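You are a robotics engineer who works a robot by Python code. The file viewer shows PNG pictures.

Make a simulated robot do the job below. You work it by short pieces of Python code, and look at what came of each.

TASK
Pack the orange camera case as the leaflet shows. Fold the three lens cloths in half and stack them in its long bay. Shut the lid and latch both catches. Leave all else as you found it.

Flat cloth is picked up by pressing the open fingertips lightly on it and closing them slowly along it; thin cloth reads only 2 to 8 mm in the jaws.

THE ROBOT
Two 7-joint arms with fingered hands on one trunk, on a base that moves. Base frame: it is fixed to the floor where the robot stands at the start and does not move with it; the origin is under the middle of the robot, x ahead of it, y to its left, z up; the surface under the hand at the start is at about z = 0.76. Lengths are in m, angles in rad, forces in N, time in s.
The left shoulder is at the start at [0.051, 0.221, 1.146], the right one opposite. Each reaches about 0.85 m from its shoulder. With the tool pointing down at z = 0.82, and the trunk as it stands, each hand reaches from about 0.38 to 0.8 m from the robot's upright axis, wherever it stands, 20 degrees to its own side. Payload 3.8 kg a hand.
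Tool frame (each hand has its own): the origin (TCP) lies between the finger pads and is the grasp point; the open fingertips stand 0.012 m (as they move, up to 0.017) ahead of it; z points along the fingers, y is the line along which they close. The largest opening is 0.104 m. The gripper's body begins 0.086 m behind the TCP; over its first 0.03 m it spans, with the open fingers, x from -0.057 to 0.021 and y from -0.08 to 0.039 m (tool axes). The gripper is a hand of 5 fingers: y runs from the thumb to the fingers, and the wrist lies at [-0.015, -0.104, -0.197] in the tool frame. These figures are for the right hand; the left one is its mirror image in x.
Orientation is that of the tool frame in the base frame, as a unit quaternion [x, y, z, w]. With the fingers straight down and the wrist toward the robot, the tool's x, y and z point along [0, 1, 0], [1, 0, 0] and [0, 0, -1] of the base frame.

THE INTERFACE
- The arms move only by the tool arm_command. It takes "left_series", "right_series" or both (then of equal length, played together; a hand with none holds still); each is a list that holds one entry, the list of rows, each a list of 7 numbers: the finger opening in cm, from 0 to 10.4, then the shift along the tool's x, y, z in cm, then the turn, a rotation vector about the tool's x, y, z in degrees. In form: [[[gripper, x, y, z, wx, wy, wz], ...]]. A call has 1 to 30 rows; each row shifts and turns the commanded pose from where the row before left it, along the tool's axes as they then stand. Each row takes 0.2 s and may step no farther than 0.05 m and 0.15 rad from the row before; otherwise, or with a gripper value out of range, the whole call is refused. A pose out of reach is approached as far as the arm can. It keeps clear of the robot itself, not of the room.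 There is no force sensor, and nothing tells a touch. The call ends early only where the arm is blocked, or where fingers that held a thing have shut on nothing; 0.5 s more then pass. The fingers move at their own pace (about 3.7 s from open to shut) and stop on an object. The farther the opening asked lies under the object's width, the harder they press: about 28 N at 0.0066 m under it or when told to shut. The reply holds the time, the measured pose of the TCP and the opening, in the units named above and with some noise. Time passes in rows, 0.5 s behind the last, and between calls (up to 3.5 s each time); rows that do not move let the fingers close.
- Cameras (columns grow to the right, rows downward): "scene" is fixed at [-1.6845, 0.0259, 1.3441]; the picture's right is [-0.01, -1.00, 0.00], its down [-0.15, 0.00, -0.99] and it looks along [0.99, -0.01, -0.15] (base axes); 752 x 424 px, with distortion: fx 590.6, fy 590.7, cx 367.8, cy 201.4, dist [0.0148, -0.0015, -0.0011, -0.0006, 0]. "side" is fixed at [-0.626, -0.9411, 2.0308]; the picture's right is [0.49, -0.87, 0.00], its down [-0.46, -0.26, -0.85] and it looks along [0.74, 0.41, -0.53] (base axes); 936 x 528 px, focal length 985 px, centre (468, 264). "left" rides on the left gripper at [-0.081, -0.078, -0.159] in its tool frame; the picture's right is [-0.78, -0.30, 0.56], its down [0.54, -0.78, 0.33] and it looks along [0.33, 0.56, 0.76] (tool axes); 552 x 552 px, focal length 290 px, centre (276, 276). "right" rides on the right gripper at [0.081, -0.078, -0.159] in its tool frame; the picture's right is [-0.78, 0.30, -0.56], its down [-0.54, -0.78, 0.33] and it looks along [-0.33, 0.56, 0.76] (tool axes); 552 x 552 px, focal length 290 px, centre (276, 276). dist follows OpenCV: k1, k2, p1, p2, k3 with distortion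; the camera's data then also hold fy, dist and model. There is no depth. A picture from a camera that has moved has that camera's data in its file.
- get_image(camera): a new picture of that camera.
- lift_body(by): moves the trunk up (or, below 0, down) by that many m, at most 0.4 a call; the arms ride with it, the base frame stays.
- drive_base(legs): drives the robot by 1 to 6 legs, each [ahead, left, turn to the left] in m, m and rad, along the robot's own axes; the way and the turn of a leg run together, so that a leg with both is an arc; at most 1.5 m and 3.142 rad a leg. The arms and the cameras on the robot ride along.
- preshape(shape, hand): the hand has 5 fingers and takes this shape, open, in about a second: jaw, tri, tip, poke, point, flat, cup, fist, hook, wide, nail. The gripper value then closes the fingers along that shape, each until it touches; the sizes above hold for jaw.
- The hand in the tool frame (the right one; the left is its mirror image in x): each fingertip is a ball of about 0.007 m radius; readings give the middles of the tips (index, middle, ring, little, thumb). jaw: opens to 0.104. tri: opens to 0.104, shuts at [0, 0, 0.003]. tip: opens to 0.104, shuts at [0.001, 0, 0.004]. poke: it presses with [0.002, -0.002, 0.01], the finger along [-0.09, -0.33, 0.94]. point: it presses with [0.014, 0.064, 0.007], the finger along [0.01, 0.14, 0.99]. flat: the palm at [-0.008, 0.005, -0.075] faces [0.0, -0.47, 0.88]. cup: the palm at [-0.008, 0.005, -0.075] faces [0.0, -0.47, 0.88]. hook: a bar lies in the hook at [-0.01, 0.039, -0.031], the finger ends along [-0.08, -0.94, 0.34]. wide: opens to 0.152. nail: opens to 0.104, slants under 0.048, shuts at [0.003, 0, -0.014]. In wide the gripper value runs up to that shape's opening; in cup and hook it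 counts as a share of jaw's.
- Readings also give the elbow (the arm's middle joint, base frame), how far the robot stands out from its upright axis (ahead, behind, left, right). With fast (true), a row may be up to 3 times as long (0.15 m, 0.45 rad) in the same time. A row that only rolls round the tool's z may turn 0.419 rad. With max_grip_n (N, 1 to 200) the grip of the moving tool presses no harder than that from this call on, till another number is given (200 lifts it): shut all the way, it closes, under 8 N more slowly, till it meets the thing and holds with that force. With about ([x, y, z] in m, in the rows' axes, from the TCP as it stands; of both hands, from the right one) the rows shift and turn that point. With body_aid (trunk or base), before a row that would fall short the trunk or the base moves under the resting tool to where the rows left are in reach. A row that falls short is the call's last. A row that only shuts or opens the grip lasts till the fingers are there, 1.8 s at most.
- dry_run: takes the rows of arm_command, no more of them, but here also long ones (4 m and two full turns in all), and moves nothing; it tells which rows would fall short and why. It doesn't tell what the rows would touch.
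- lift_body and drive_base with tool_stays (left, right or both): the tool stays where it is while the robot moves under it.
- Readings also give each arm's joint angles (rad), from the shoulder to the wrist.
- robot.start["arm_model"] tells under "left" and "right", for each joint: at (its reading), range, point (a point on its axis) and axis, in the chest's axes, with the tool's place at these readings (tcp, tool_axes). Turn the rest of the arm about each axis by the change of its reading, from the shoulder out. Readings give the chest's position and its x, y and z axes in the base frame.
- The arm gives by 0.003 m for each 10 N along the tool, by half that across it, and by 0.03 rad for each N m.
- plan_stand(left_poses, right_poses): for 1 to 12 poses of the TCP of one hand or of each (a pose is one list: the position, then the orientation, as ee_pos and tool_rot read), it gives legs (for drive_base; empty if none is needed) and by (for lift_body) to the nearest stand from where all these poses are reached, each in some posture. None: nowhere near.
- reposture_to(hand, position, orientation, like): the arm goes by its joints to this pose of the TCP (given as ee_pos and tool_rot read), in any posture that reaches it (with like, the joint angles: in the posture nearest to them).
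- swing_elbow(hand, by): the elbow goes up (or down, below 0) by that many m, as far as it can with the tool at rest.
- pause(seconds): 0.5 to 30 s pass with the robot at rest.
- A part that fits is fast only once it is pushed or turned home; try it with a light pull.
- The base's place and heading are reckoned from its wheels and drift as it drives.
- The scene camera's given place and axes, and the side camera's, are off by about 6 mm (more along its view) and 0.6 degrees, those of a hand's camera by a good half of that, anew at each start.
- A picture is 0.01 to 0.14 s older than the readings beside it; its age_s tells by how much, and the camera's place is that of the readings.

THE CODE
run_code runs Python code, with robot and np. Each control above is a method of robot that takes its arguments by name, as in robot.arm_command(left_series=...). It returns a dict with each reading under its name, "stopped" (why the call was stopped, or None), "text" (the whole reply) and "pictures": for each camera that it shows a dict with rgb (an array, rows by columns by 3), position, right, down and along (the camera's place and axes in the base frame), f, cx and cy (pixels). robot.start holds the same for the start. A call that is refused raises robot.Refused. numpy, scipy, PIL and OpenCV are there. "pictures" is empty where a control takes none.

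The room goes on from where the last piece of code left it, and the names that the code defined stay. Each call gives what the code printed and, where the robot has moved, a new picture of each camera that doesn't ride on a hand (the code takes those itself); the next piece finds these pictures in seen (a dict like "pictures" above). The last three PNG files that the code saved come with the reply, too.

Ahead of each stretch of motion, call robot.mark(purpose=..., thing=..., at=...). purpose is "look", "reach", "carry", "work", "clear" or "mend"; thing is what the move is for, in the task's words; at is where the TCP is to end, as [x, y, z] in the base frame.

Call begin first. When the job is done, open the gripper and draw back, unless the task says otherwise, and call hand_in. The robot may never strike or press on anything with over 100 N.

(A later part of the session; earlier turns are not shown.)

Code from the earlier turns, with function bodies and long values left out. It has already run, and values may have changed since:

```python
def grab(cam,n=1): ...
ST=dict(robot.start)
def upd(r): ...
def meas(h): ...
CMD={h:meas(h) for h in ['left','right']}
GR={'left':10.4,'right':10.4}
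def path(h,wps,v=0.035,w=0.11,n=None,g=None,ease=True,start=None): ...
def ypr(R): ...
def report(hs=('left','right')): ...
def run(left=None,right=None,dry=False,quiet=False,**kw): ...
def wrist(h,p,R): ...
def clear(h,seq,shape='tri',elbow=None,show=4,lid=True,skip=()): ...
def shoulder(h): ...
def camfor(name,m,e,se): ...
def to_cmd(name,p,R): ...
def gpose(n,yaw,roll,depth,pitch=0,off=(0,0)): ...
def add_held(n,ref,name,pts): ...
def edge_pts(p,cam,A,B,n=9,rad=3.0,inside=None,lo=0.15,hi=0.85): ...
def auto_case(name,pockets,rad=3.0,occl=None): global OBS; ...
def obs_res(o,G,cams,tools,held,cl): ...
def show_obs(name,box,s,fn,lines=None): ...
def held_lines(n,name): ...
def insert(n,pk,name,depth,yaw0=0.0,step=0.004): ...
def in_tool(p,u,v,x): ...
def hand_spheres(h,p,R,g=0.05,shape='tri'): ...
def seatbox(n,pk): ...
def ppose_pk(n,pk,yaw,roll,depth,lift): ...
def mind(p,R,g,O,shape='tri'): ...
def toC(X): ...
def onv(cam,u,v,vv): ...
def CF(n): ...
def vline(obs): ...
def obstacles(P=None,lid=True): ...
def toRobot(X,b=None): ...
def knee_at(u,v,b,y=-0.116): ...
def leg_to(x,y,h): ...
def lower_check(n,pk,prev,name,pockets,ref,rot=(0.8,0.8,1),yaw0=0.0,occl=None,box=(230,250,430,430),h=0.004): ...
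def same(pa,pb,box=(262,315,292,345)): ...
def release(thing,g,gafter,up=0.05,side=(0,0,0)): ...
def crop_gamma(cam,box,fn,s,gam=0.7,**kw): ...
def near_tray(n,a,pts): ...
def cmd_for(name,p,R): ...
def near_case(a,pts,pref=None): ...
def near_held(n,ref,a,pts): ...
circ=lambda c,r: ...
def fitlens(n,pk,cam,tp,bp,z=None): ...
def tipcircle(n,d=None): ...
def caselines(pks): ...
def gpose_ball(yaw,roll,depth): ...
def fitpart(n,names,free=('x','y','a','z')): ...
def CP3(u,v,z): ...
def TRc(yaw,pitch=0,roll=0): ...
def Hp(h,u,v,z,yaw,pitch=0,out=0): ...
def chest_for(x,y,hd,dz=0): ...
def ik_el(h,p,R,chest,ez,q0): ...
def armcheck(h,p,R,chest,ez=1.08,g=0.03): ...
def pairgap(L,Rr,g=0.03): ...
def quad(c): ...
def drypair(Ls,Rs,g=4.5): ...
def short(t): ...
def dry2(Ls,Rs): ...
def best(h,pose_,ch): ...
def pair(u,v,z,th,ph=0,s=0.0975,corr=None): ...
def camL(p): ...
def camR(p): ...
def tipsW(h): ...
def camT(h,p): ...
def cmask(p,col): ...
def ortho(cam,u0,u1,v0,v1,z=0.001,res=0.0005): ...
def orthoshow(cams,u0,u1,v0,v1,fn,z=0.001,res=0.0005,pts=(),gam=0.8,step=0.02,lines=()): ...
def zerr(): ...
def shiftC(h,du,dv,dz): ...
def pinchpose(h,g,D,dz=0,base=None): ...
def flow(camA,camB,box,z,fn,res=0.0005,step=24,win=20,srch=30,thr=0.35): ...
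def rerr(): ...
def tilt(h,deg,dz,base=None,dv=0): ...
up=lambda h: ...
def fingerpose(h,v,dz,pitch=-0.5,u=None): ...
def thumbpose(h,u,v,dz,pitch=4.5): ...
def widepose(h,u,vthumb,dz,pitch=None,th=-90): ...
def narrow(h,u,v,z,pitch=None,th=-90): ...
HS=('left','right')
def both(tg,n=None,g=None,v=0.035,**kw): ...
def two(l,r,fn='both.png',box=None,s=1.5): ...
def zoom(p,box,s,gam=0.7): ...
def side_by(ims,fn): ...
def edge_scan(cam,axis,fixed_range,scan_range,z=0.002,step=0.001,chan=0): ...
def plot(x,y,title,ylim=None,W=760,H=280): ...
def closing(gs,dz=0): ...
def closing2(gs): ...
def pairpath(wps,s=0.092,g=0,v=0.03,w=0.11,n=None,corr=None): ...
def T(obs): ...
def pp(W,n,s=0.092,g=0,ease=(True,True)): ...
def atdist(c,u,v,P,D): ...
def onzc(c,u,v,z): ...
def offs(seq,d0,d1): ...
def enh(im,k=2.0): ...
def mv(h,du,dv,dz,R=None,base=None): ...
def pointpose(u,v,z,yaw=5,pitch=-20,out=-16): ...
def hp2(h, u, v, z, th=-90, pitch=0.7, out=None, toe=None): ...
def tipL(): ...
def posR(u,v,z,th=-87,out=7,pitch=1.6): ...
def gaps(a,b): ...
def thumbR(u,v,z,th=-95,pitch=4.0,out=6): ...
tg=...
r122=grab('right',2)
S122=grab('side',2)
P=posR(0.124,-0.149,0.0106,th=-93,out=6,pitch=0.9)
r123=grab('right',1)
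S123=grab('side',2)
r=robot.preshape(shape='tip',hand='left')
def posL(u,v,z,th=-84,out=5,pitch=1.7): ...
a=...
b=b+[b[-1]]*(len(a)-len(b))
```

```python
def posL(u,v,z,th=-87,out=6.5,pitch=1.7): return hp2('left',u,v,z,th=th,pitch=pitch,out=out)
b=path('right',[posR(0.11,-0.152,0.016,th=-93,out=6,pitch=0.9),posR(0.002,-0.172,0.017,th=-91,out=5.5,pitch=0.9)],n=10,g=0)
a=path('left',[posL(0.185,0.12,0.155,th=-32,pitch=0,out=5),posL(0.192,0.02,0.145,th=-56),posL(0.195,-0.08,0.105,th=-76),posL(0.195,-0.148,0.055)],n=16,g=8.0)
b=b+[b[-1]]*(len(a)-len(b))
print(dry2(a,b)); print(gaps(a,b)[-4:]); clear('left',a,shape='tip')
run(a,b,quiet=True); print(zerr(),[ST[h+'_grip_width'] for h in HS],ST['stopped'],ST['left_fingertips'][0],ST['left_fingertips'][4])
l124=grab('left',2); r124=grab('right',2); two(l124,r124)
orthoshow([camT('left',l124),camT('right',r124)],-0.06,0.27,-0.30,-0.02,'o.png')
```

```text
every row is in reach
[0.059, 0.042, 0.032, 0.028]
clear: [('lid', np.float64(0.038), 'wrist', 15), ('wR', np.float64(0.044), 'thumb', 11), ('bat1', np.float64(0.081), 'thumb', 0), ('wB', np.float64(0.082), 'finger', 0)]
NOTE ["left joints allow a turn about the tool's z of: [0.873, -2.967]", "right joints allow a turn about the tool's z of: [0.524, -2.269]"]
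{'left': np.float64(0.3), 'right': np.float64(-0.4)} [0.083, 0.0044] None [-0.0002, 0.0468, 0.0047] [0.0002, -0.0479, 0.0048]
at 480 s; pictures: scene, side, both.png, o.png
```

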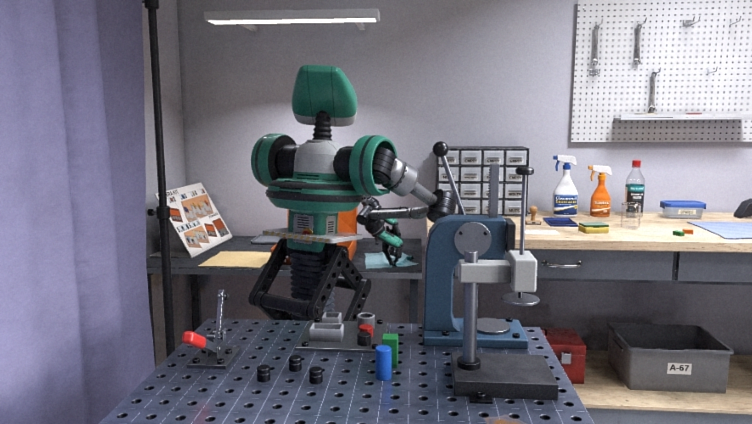

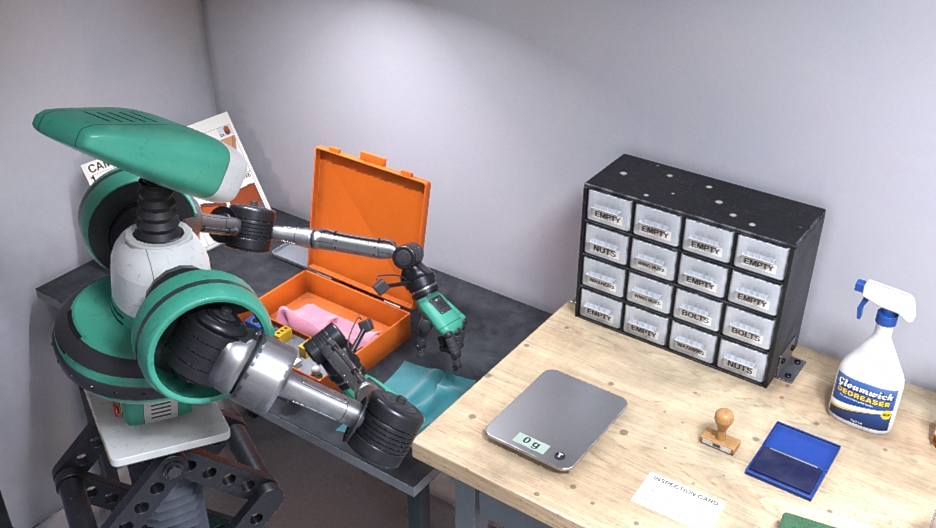

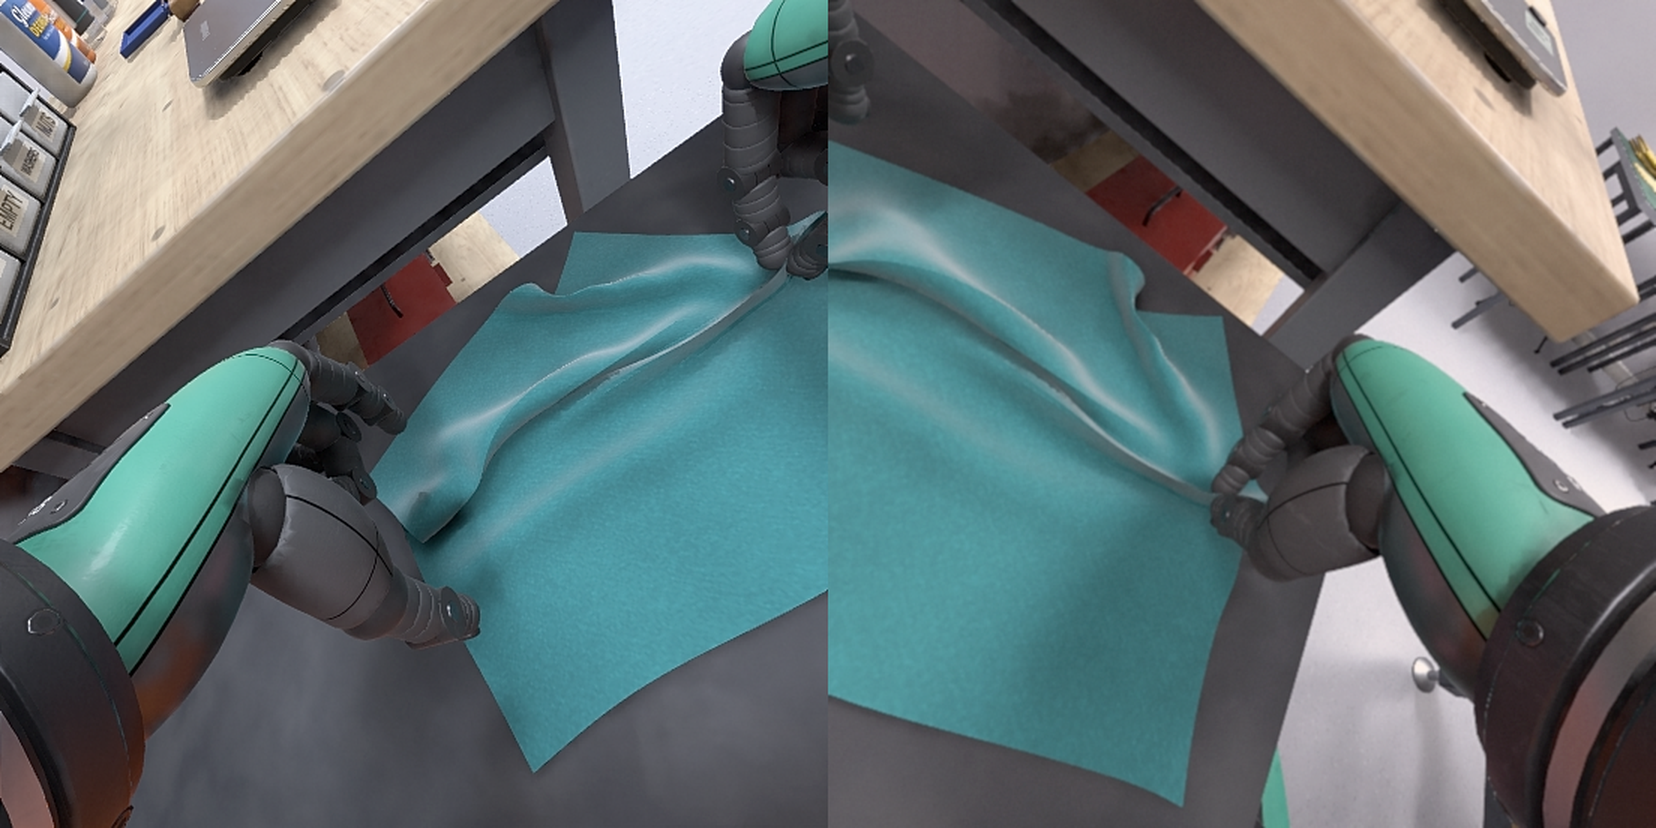

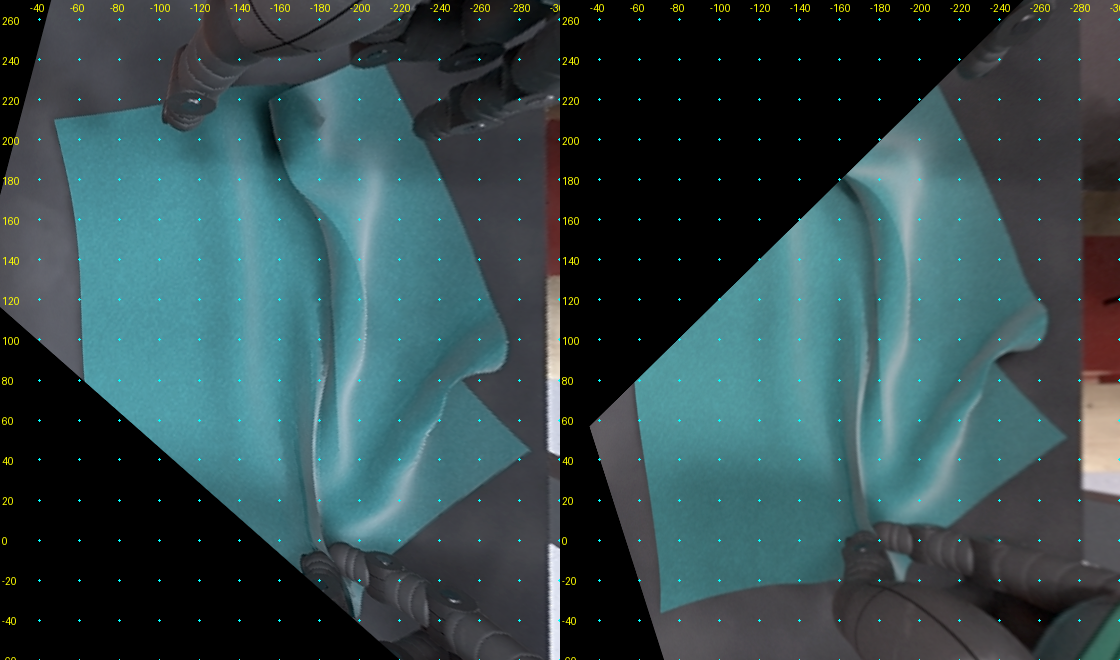

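```python
import dis
l125=grab('left',2); r125=grab('right',2)
print(type(l125), l125.keys() if hasattr(l125,'keys') else '')
two(l125,r125,'both.png')
cl=camT('left',l125); cr=camT('right',r125)
orthoshow([cl,cr],-0.06,0.30,-0.33,0.02,'ortho.png',z=0.003,res=0.0005)
report()
```

```text
<class 'dict'> dict_keys(['position', 'right', 'down', 'along', 'f', 'cx', 'cy', 'age_s', 'rgb'])
left pos [ 0.7303 -0.1042  0.8136] ypr [-99.1   1.4  -6.6] err [-0.3 -0.2  0.3] [ 0.3 -0.1  0.2] grip 0.083 q [ 1.06  0.48 -1.16  1.33  1.45 -0.97 -0.54] elbow [0.671, 0.3059, 1.0361]
right pos [ 0.5369 -0.1082  0.7749] ypr [-88.9   0.7   5.4] err [ 0.8 -0.1 -0.4] [ 0.2 -0.1  0. ] grip 0.0044 q [ 1.06  0.53 -1.67  2.02  0.46 -1.95  2.54] elbow [0.3101, -0.2638, 1.027]
t 479.6 base [0.2694, 0.1623, -0.548] chest [0.2705, 0.1629, 1.1874] stopped None
at 480 s; pictures: both.png, ortho.png
```

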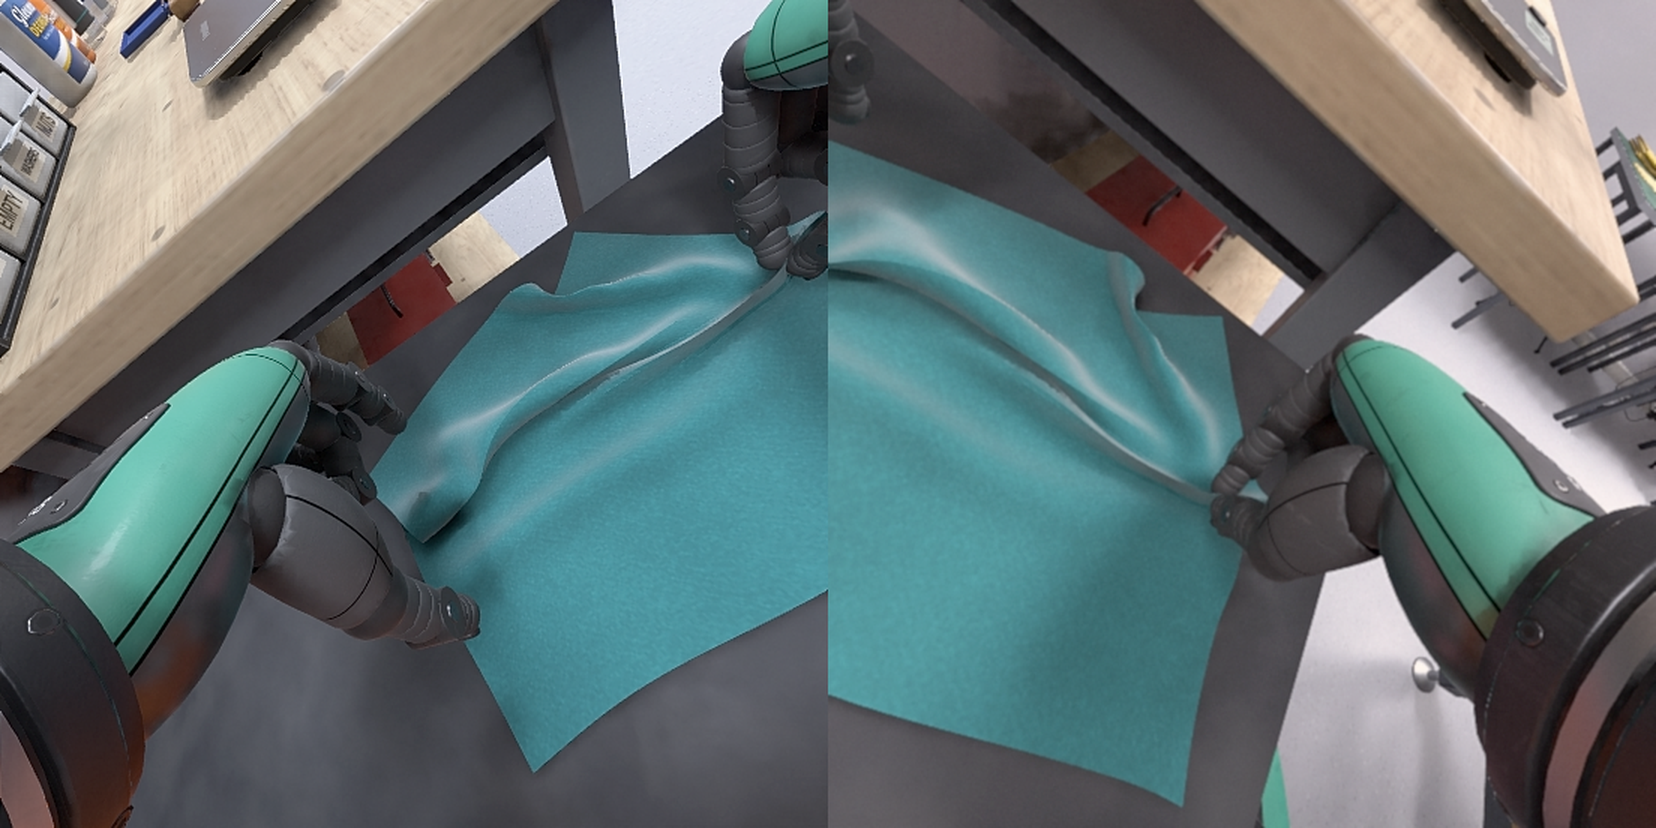

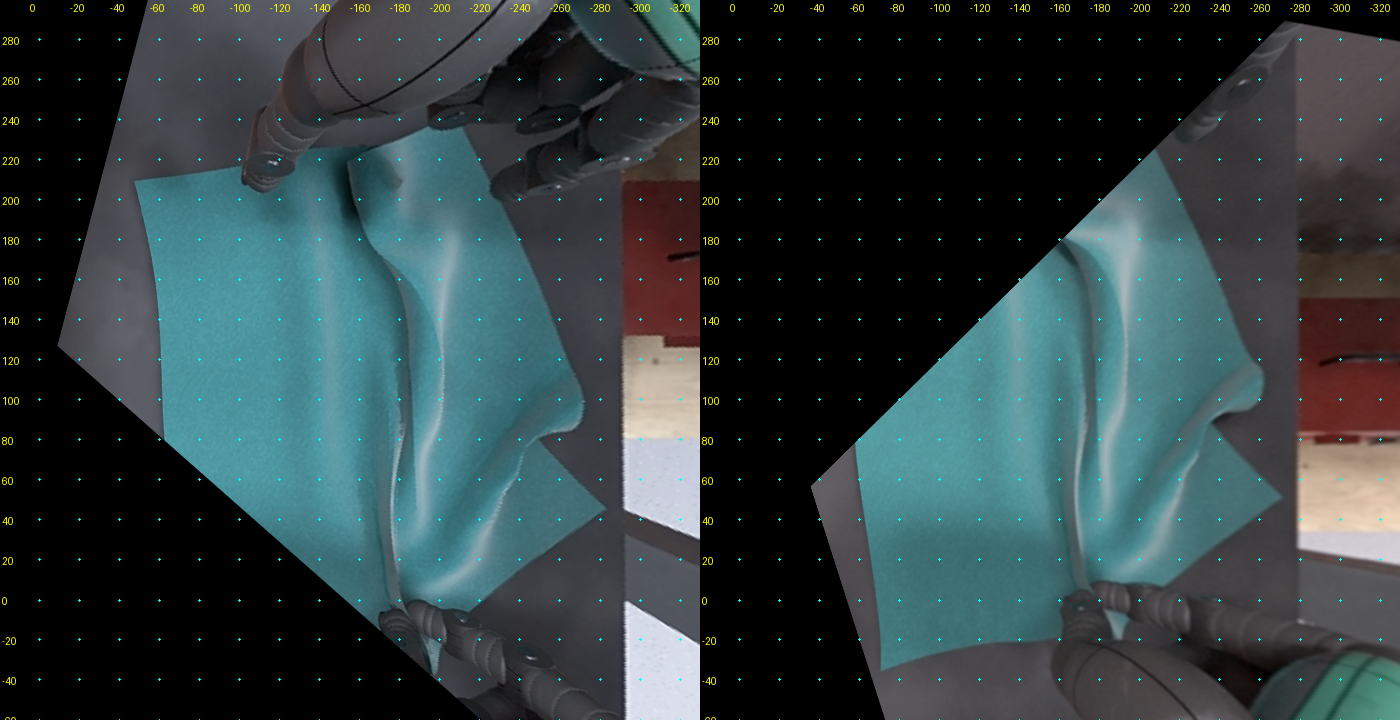

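```python
print(tipsW('left')); print(tipsW('right'))
print(ST.keys())
print(CMD['left'], GR)
def tipsfor(pose,loc):
    p,R=pose[0],pose[1]
    return [np.round(toC(p+R@np.array(x)),4) for x in loc]
x=posL(0.195,-0.148,0.055); print(type(x),x)
for k in ST:
    if 'tip' in k.lower() or 'finger' in k.lower(): print(k,ST[k])
im=zoom(l125,(220,220,400,420),5); 
im.save('z.png') if hasattr(im,'save') else print(type(im))
```

```text
[array([ 0.7221, -0.1504,  0.8101]), array([ 0.745 , -0.1016,  0.859 ]), array([ 0.7375, -0.057 ,  0.8076])]
[array([ 0.5386, -0.1115,  0.7731]), array([ 0.5239, -0.1056,  0.8319]), array([ 0.5341, -0.1017,  0.7731])]
dict_keys(['stopped', 'text', 'time_s', 'left_ee_pos', 'left_tool_rot', 'left_grip_width', 'left_shape', 'left_fingertips', 'left_joint angles', 'left_elbow', 'right_ee_pos', 'right_tool_rot', 'right_grip_width', 'right_shape', 'right_fingertips', 'right_joint angles', 'right_elbow', 'trunk travel left (down, up)', 'robot x, y, heading', 'stands out', 'chest position', 'chest axes', 'pictures', 'arm_model', "left joints allow a turn about the tool's z of", "right joints allow a turn about the tool's z of", 'stopped in leg 1', 'stopped in row 4 (right hand)', 'stopped in row 5 (left hand)', 'stopped in row 3 (left hand)', 'stopped in row 5 (right hand)', 'stopped in row 1 (right hand)'])
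(array([ 0.7306, -0.104 ,  0.8133]), array([[ 0.9811, -0.1545, -0.1164],
       [-0.1569, -0.9875, -0.0116],
       [-0.1132,  0.0297, -0.9931]])) {'left': 8.0, 'right': 0}
<class 'tuple'> (array([ 0.7306, -0.104 ,  0.8133]), array([[ 0.9811, -0.1545, -0.1164],
       [-0.1569, -0.9875, -0.0116],
       [-0.1132,  0.0297, -0.9931]]))
left_fingertips [[-0.0002, 0.0468, 0.0047], [0.0088, -0.0037, -0.0468], [0.0252, -0.0064, -0.0549], [0.036, -0.0078, -0.0622], [0.0002, -0.0479, 0.0048]]
right_fingertips [[0.0015, 0.0033, 0.002], [-0.0075, -0.0021, -0.058], [-0.0248, -0.0049, -0.0648], [-0.0375, -0.0044, -0.0693], [-0.0028, -0.0066, 0.0015]]
at 480 s; pictures: z.png
```

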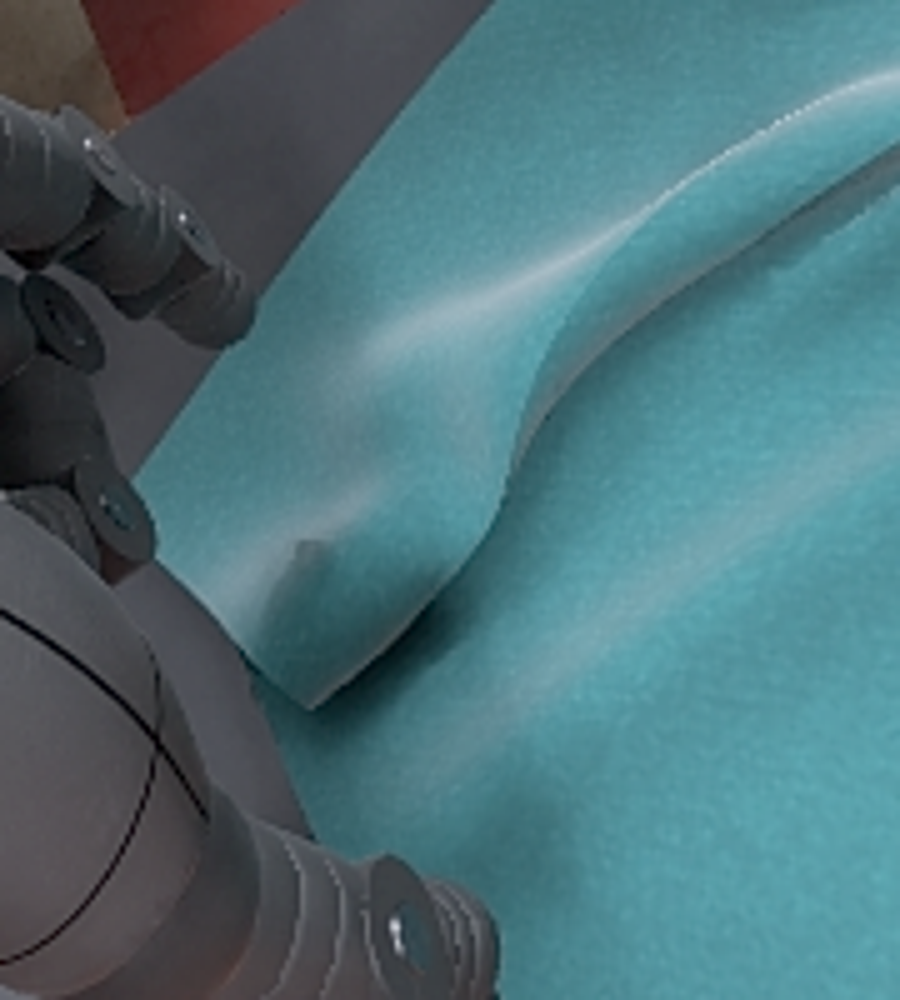

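```python
def idxL(u,v,z,th=-87,out=6.5,pitch=-1.0,loc=(0,0.058,0.002)):
    p,R=posL(u,v,z,th=th,out=out,pitch=pitch)
    return (p-R@np.array(loc),R)
def tipsC(h):
    p=np.array(ST[h+'_ee_pos']); 
    from scipy.spatial.transform import Rotation as Ro
    R=Ro.from_quat(ST[h+'_tool_rot']).as_matrix()
    ft=np.array(ST[h+'_fingertips'])
    return np.round(toC(p+R@ft[0]),4),np.round(toC(p+R@ft[4]),4)
print(tipsC('left'),tipsC('right'))
t=idxL(0.207,-0.209,0.016)
seq=path('left',[t],n=6,g=10.4)
print(len(seq)); print(clear('left',seq,shape='tip'))
print(dry2(seq,None) if False else '')
```

```text
(array([ 0.1914, -0.195 ,  0.0519]), array([ 0.1971, -0.1005,  0.0493])) (array([ 0.0049, -0.1752,  0.0148]), array([-0.0006, -0.1659,  0.0148]))
6
clear: [('lid', np.float64(0.026), 'wrist', 5), ('wR', np.float64(0.082), 'thumb', 0), ('wB', np.float64(0.1), 'palm', 5), ('bench', np.float64(0.103), 'finger', 0)]
None
at 480 s; pictures: none, as the robot has not moved
```

```python
robot.mark(purpose='work',thing='teal lens cloth',at=[float(x) for x in idxL(0.2,-0.272,0.009)[0]])
r=run(left=seq)
print(tipsC('left'),ST['left_fingertips'],zerr())
l126=grab('left',2); r126=grab('right',2)
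two(l126,r126,'both.png')
cl=camT('left',l126); cr=camT('right',r126)
orthoshow([cl,cr],-0.06,0.30,-0.33,0.02,'ortho.png',z=0.003,res=0.0005)
```

```text
NOTE ["left joints allow a turn about the tool's z of: [0.698, -2.618]"]
left pos [ 0.7452 -0.1087  0.7771] ypr [-99.1  -0.7  -6.3] err [-0.2 -0.  -0.2] [-0.3  0.2  0.3] grip 0.0938 q [ 1.05  0.39 -1.17  1.14  1.46 -0.97 -0.64] elbow [0.6631, 0.282, 1.029]
t 481.1 base [0.2694, 0.1623, -0.548] chest [0.2704, 0.1629, 1.1874] stopped None
(array([ 0.2066, -0.2052,  0.0143]), array([ 0.2134, -0.093 ,  0.0195])) [[0.0, 0.0542, 0.0039], [0.0088, -0.0037, -0.0468], [0.0252, -0.0064, -0.0549], [0.036, -0.0078, -0.0622], [0.0001, -0.0583, 0.0]] {'left': np.float64(-0.2), 'right': np.float64(-0.4)}
at 483 s; pictures: scene, side, both.png, ortho.png
```

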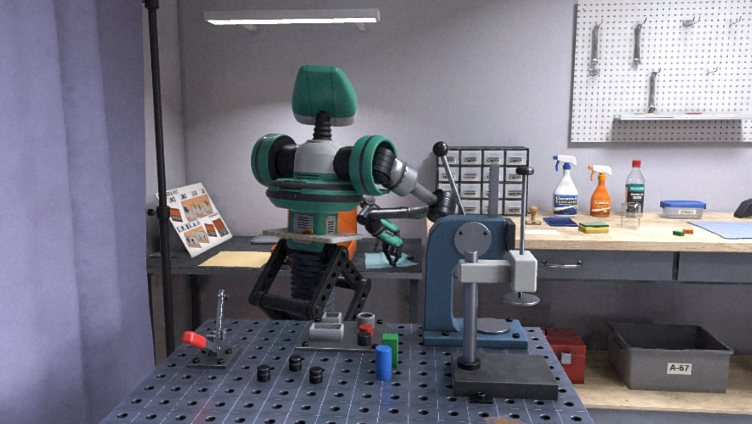

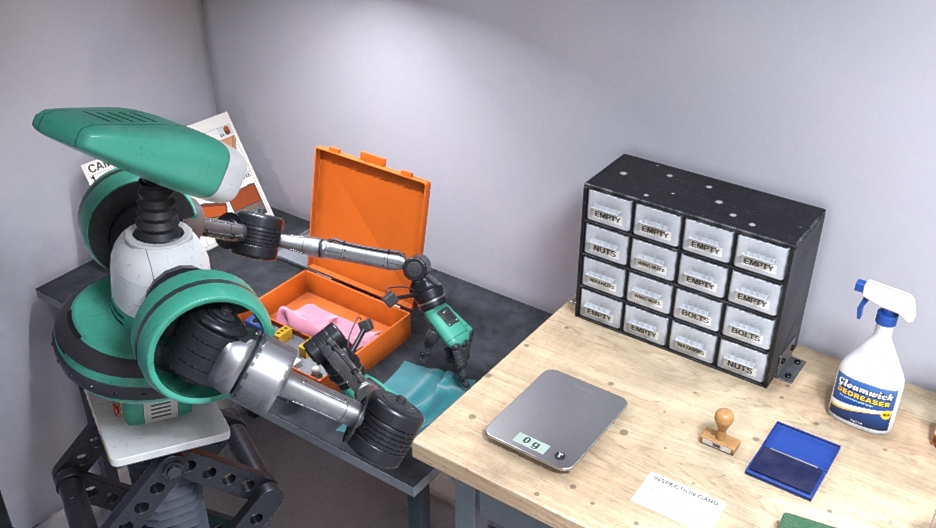

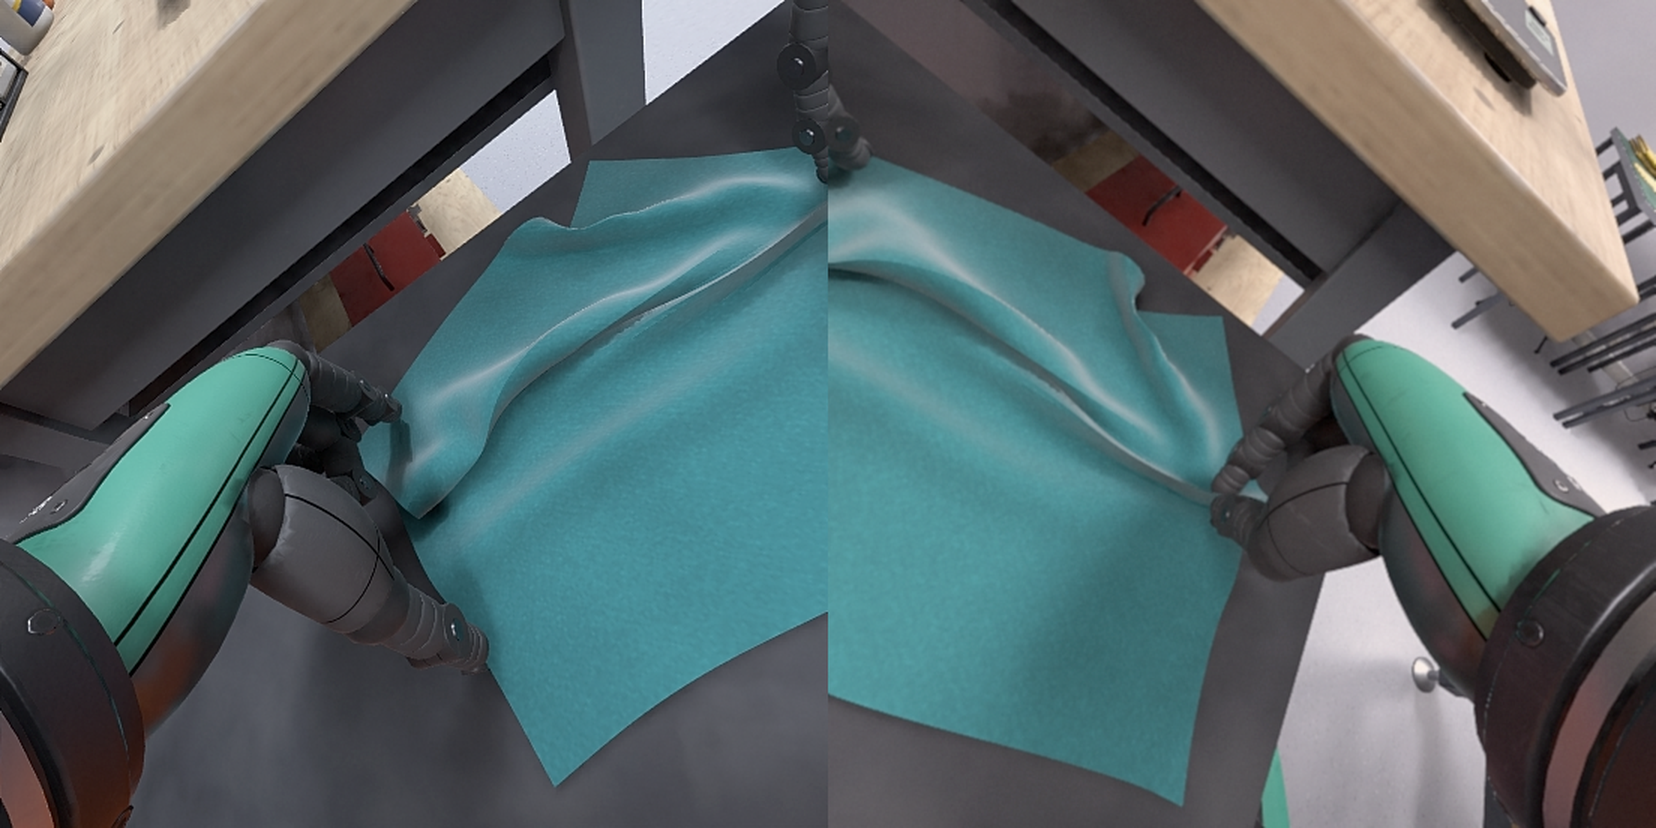

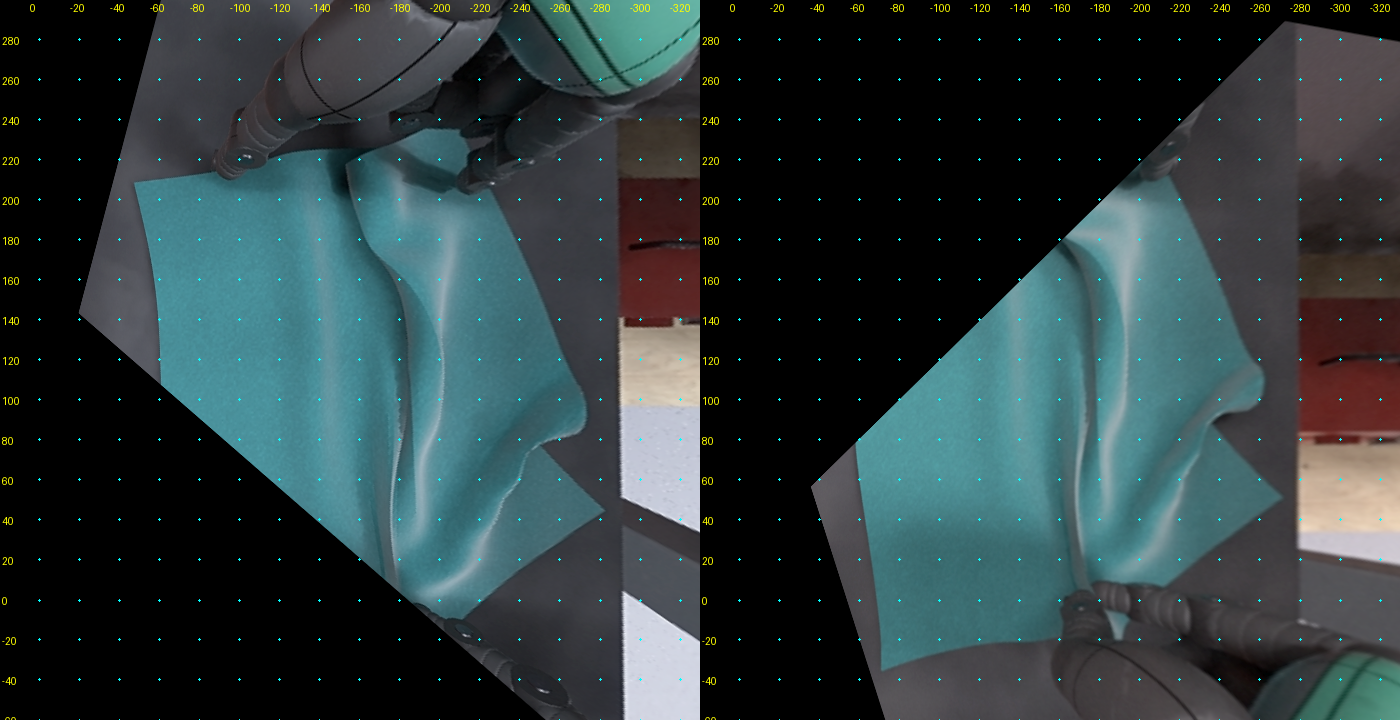

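```python
seq=path('left',[mv('left',0,0.001,-0.0045)],n=2,g=10.4)
r=run(left=seq)
print(tipsC('left'),ST['left_fingertips'][0],zerr())
l127=grab('left',2); r127=grab('right',2)
side_by([zoom(l127,(220,220,340,340),6),zoom(r127,(0,50,120,170),6)],'z.png')
```

```text
NOTE ["left joints allow a turn about the tool's z of: [0.524, -2.618]"]
left pos [ 0.7453 -0.1078  0.7731] ypr [-99.   -0.7  -6.3] err [-0.2 -0.1  0.3] [-0.3  0.2  0.1] grip 0.0942 q [ 1.04  0.38 -1.17  1.14  1.45 -0.96 -0.65] elbow [0.662, 0.2822, 1.0269]
t 485.6 base [0.2694, 0.1623, -0.548] chest [0.2704, 0.1629, 1.1874] stopped None
(array([ 0.2066, -0.2053,  0.011 ]), array([ 0.2133, -0.0921,  0.0155])) [-0.0001, 0.0552, 0.0032] {'left': np.float64(0.3), 'right': np.float64(-0.4)}
at 487 s; pictures: scene, side, z.png
```

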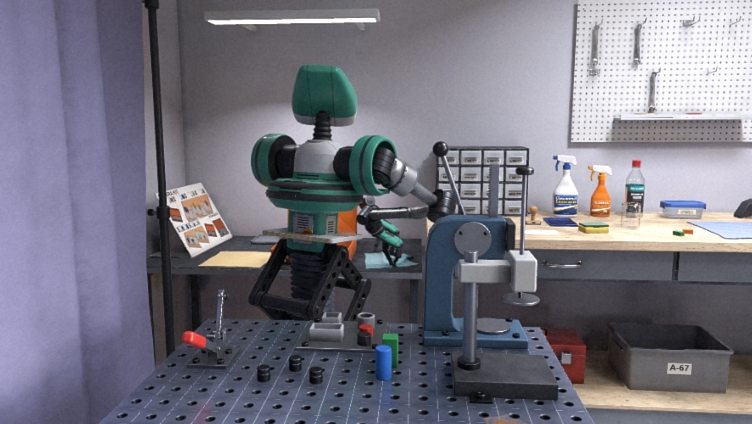

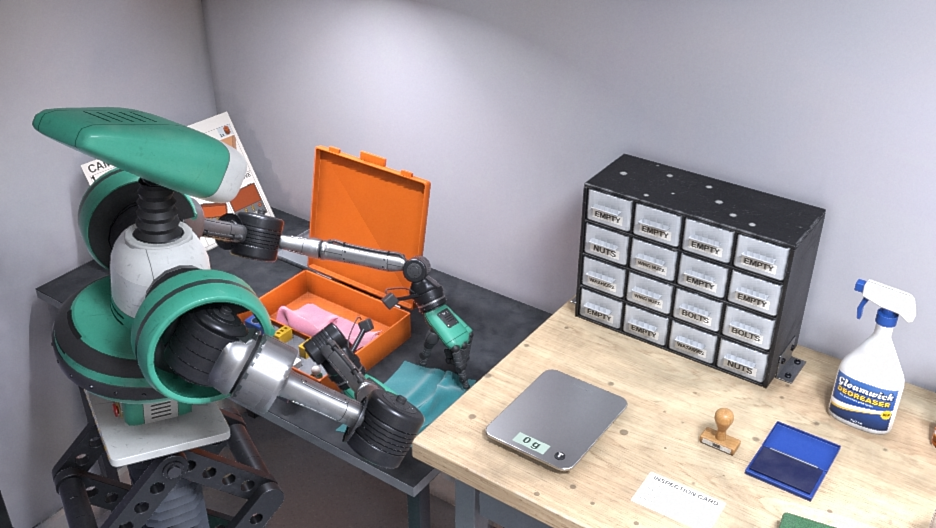

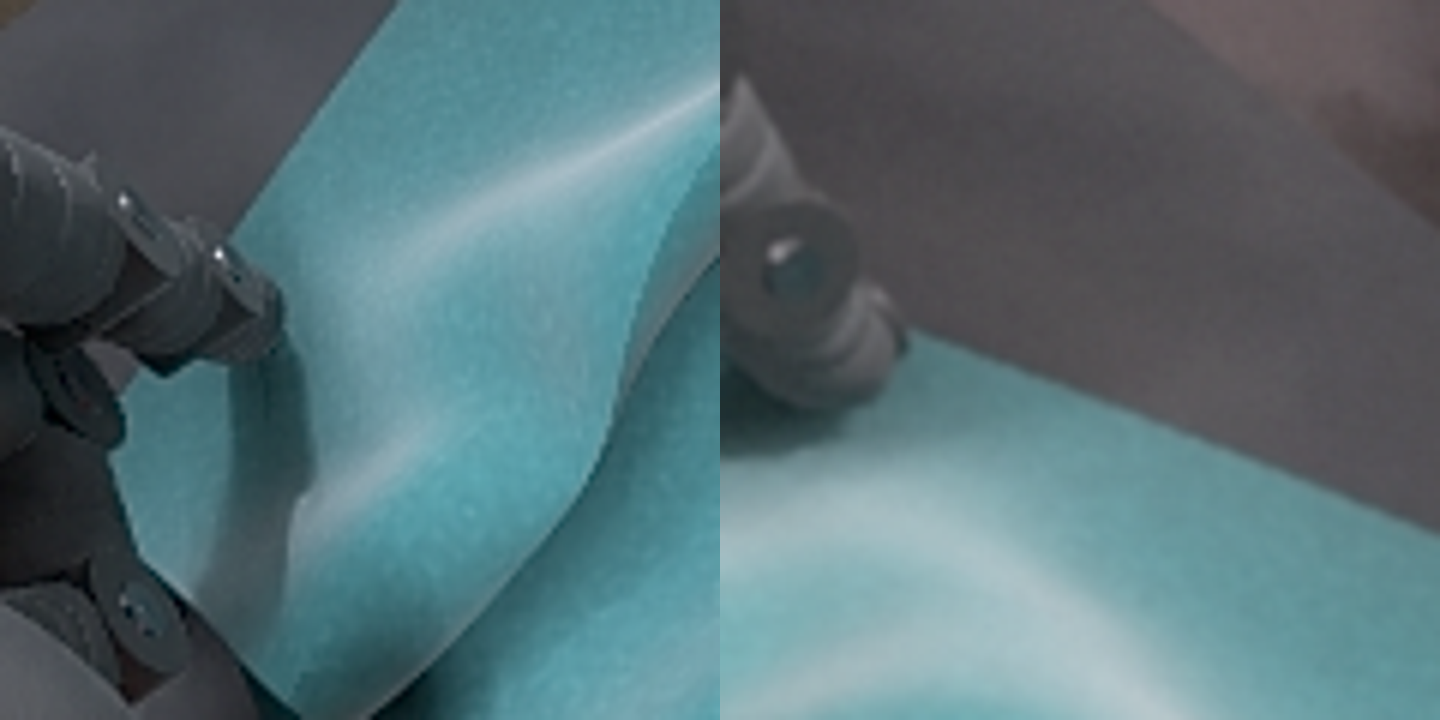

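```python
p1=mv('left',0,0,-0.0012)
s1=path('left',[p1],n=1,g=10.4)
p2=mv('left',-0.002,-0.03,-0.0012)
s2=path('left',[p2],n=5,g=10.4,start=p1)
r=run(left=s1+s2)
print(tipsC('left'),ST['left_fingertips'][0],zerr())
l128=grab('left',2); r128=grab('right',2)
cl=camT('left',l128); cr=camT('right',r128)
orthoshow([cl,cr],-0.06,0.30,-0.33,0.02,'ortho.png',z=0.003,res=0.0005)
```

```text
NOTE ["left joints allow a turn about the tool's z of: [0.524, -2.269]"]
left pos [ 0.7405 -0.1369  0.7712] ypr [-99.   -0.8  -6.4] err [ 0.   0.4 -0.4] [-0.2  0.1  0.1] grip 0.0959 q [ 1.08  0.28 -1.2   1.01  1.47 -0.95 -0.66] elbow [0.6571, 0.2509, 1.0321]
t 490.8 base [0.2694, 0.1623, -0.548] chest [0.2704, 0.1628, 1.1875] stopped None
(array([ 0.2049, -0.2367,  0.0092]), array([ 0.2115, -0.1215,  0.0137])) [0.0001, 0.0571, 0.003] {'left': np.float64(-0.4), 'right': np.float64(-0.4)}
at 493 s; pictures: scene, side, ortho.png
```

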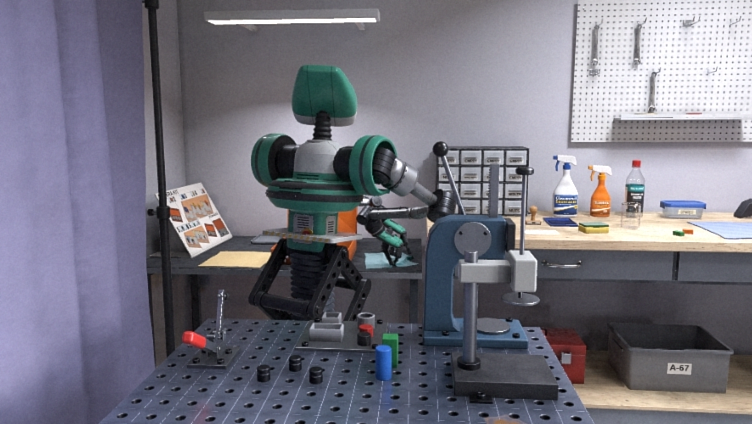

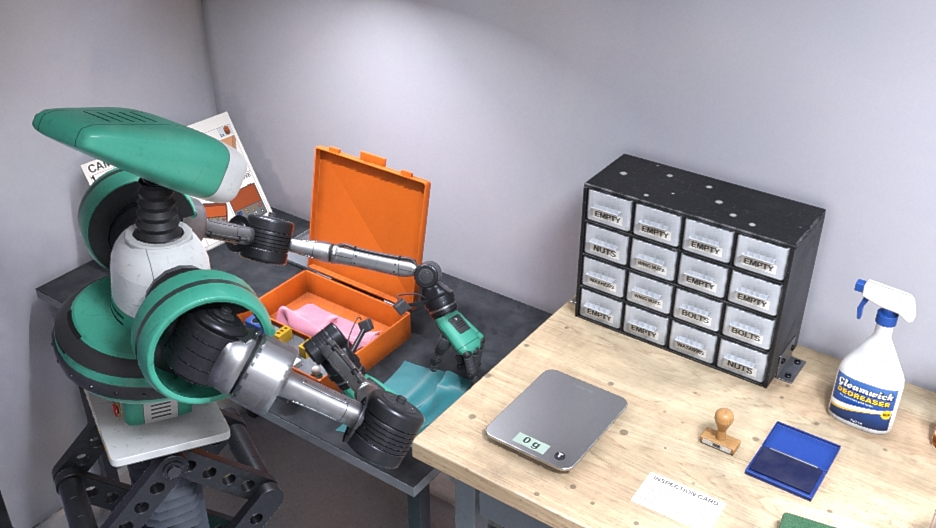

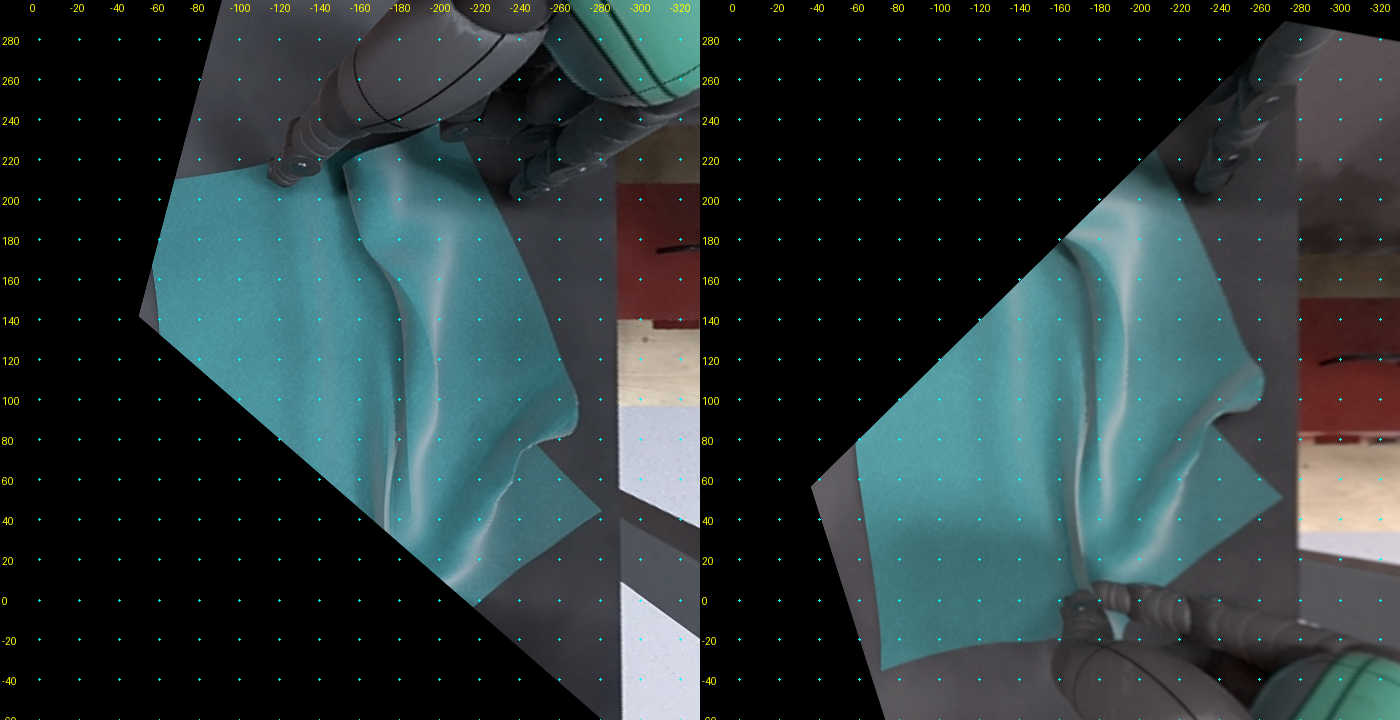

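```python
a=mv('left',0.001,0.014,0.005); b=mv('left',0.002,0.030,0.004); c=mv('left',0.002,0.032,-0.002)
seq=path('left',[a,b,c],n=6,g=10.4)
r=run(left=seq)
print(tipsC('left'),ST['left_fingertips'][0],zerr())
l129=grab('left',2); r129=grab('right',2)
side_by([zoom(l129,(220,220,340,340),6),zoom(r129,(0,50,120,170),6)],'z.png')
```

```text
NOTE ["left joints allow a turn about the tool's z of: [0.524, -2.618]"]
left pos [ 0.7454 -0.1055  0.77  ] ypr [-99.1  -0.7  -6.3] err [-0.3  0.2  0.4] [-0.3  0.2  0.3] grip 0.0959 q [ 1.04  0.39 -1.18  1.14  1.47 -0.95 -0.65] elbow [0.6629, 0.2841, 1.0281]
t 496.2 base [0.2694, 0.1623, -0.548] chest [0.2702, 0.163, 1.1875] stopped None
(array([ 0.2065, -0.2049,  0.0081]), array([ 0.2133, -0.0898,  0.0124])) [0.0001, 0.0571, 0.003] {'left': np.float64(0.4), 'right': np.float64(-0.3)}
at 498 s; pictures: scene, side, z.png
```

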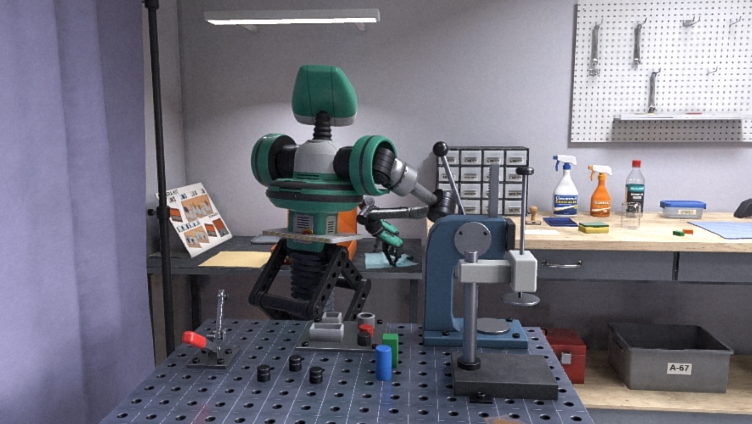

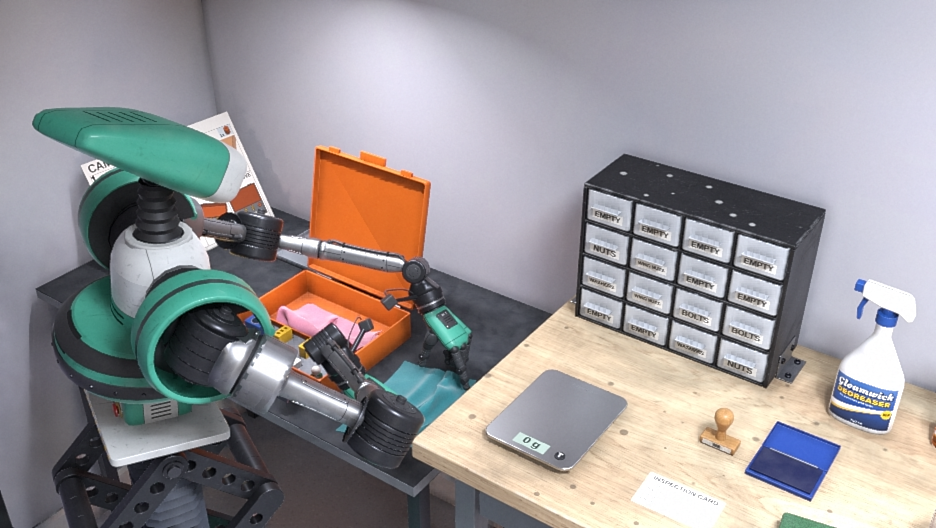

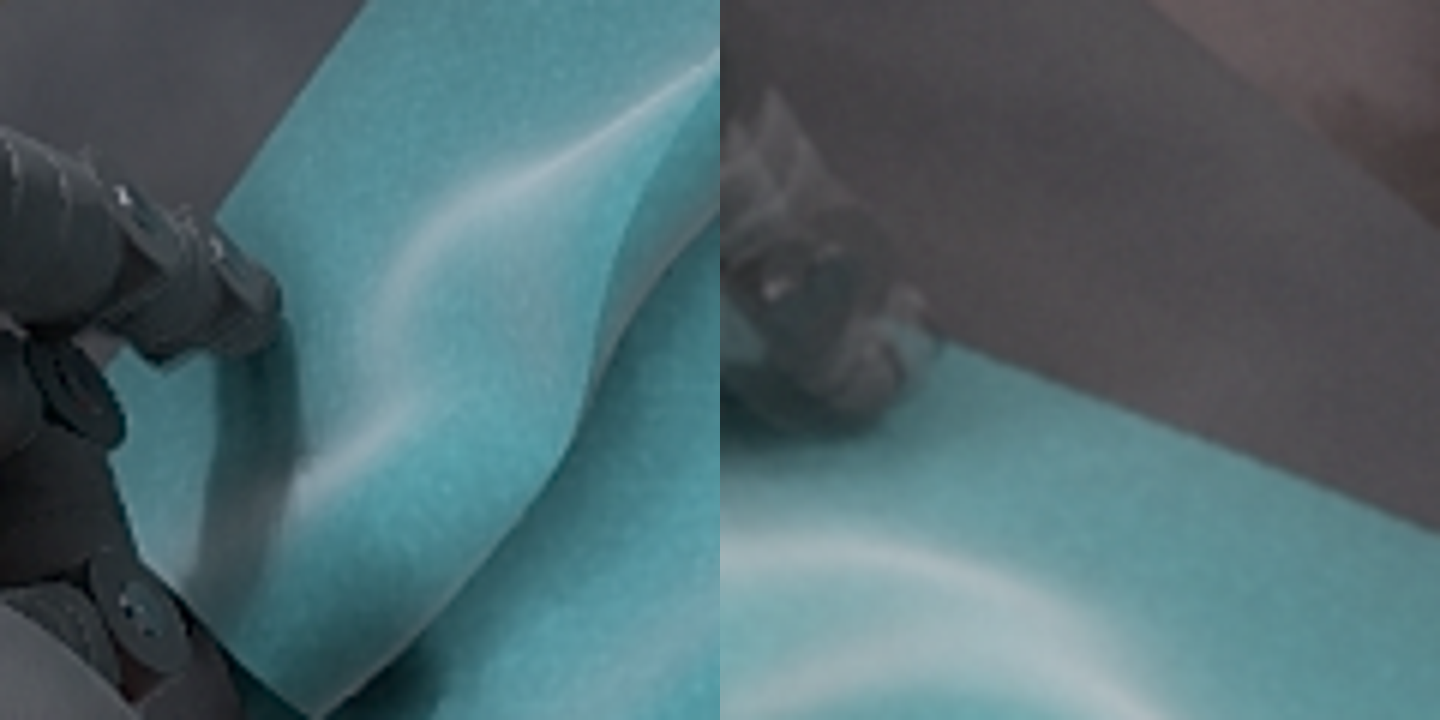

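```python
l129=grab('left',1); r129=grab('right',1)
side_by([zoom(l129,(220,220,340,340),6),zoom(r129,(0,50,120,170),6)],'z.png')
cl=camT('left',l129); cr=camT('right',r129)
orthoshow([cl,cr],-0.06,0.30,-0.33,0.02,'ortho.png',z=0.003,res=0.0005)
print(l129['position'],l127['position'],l126['position'])
```

```text
[ 0.6936 -0.0209  0.9369] [ 0.6936 -0.0231  0.9401] [ 0.6934 -0.024   0.9443]
at 500 s; pictures: z.png, ortho.png
```

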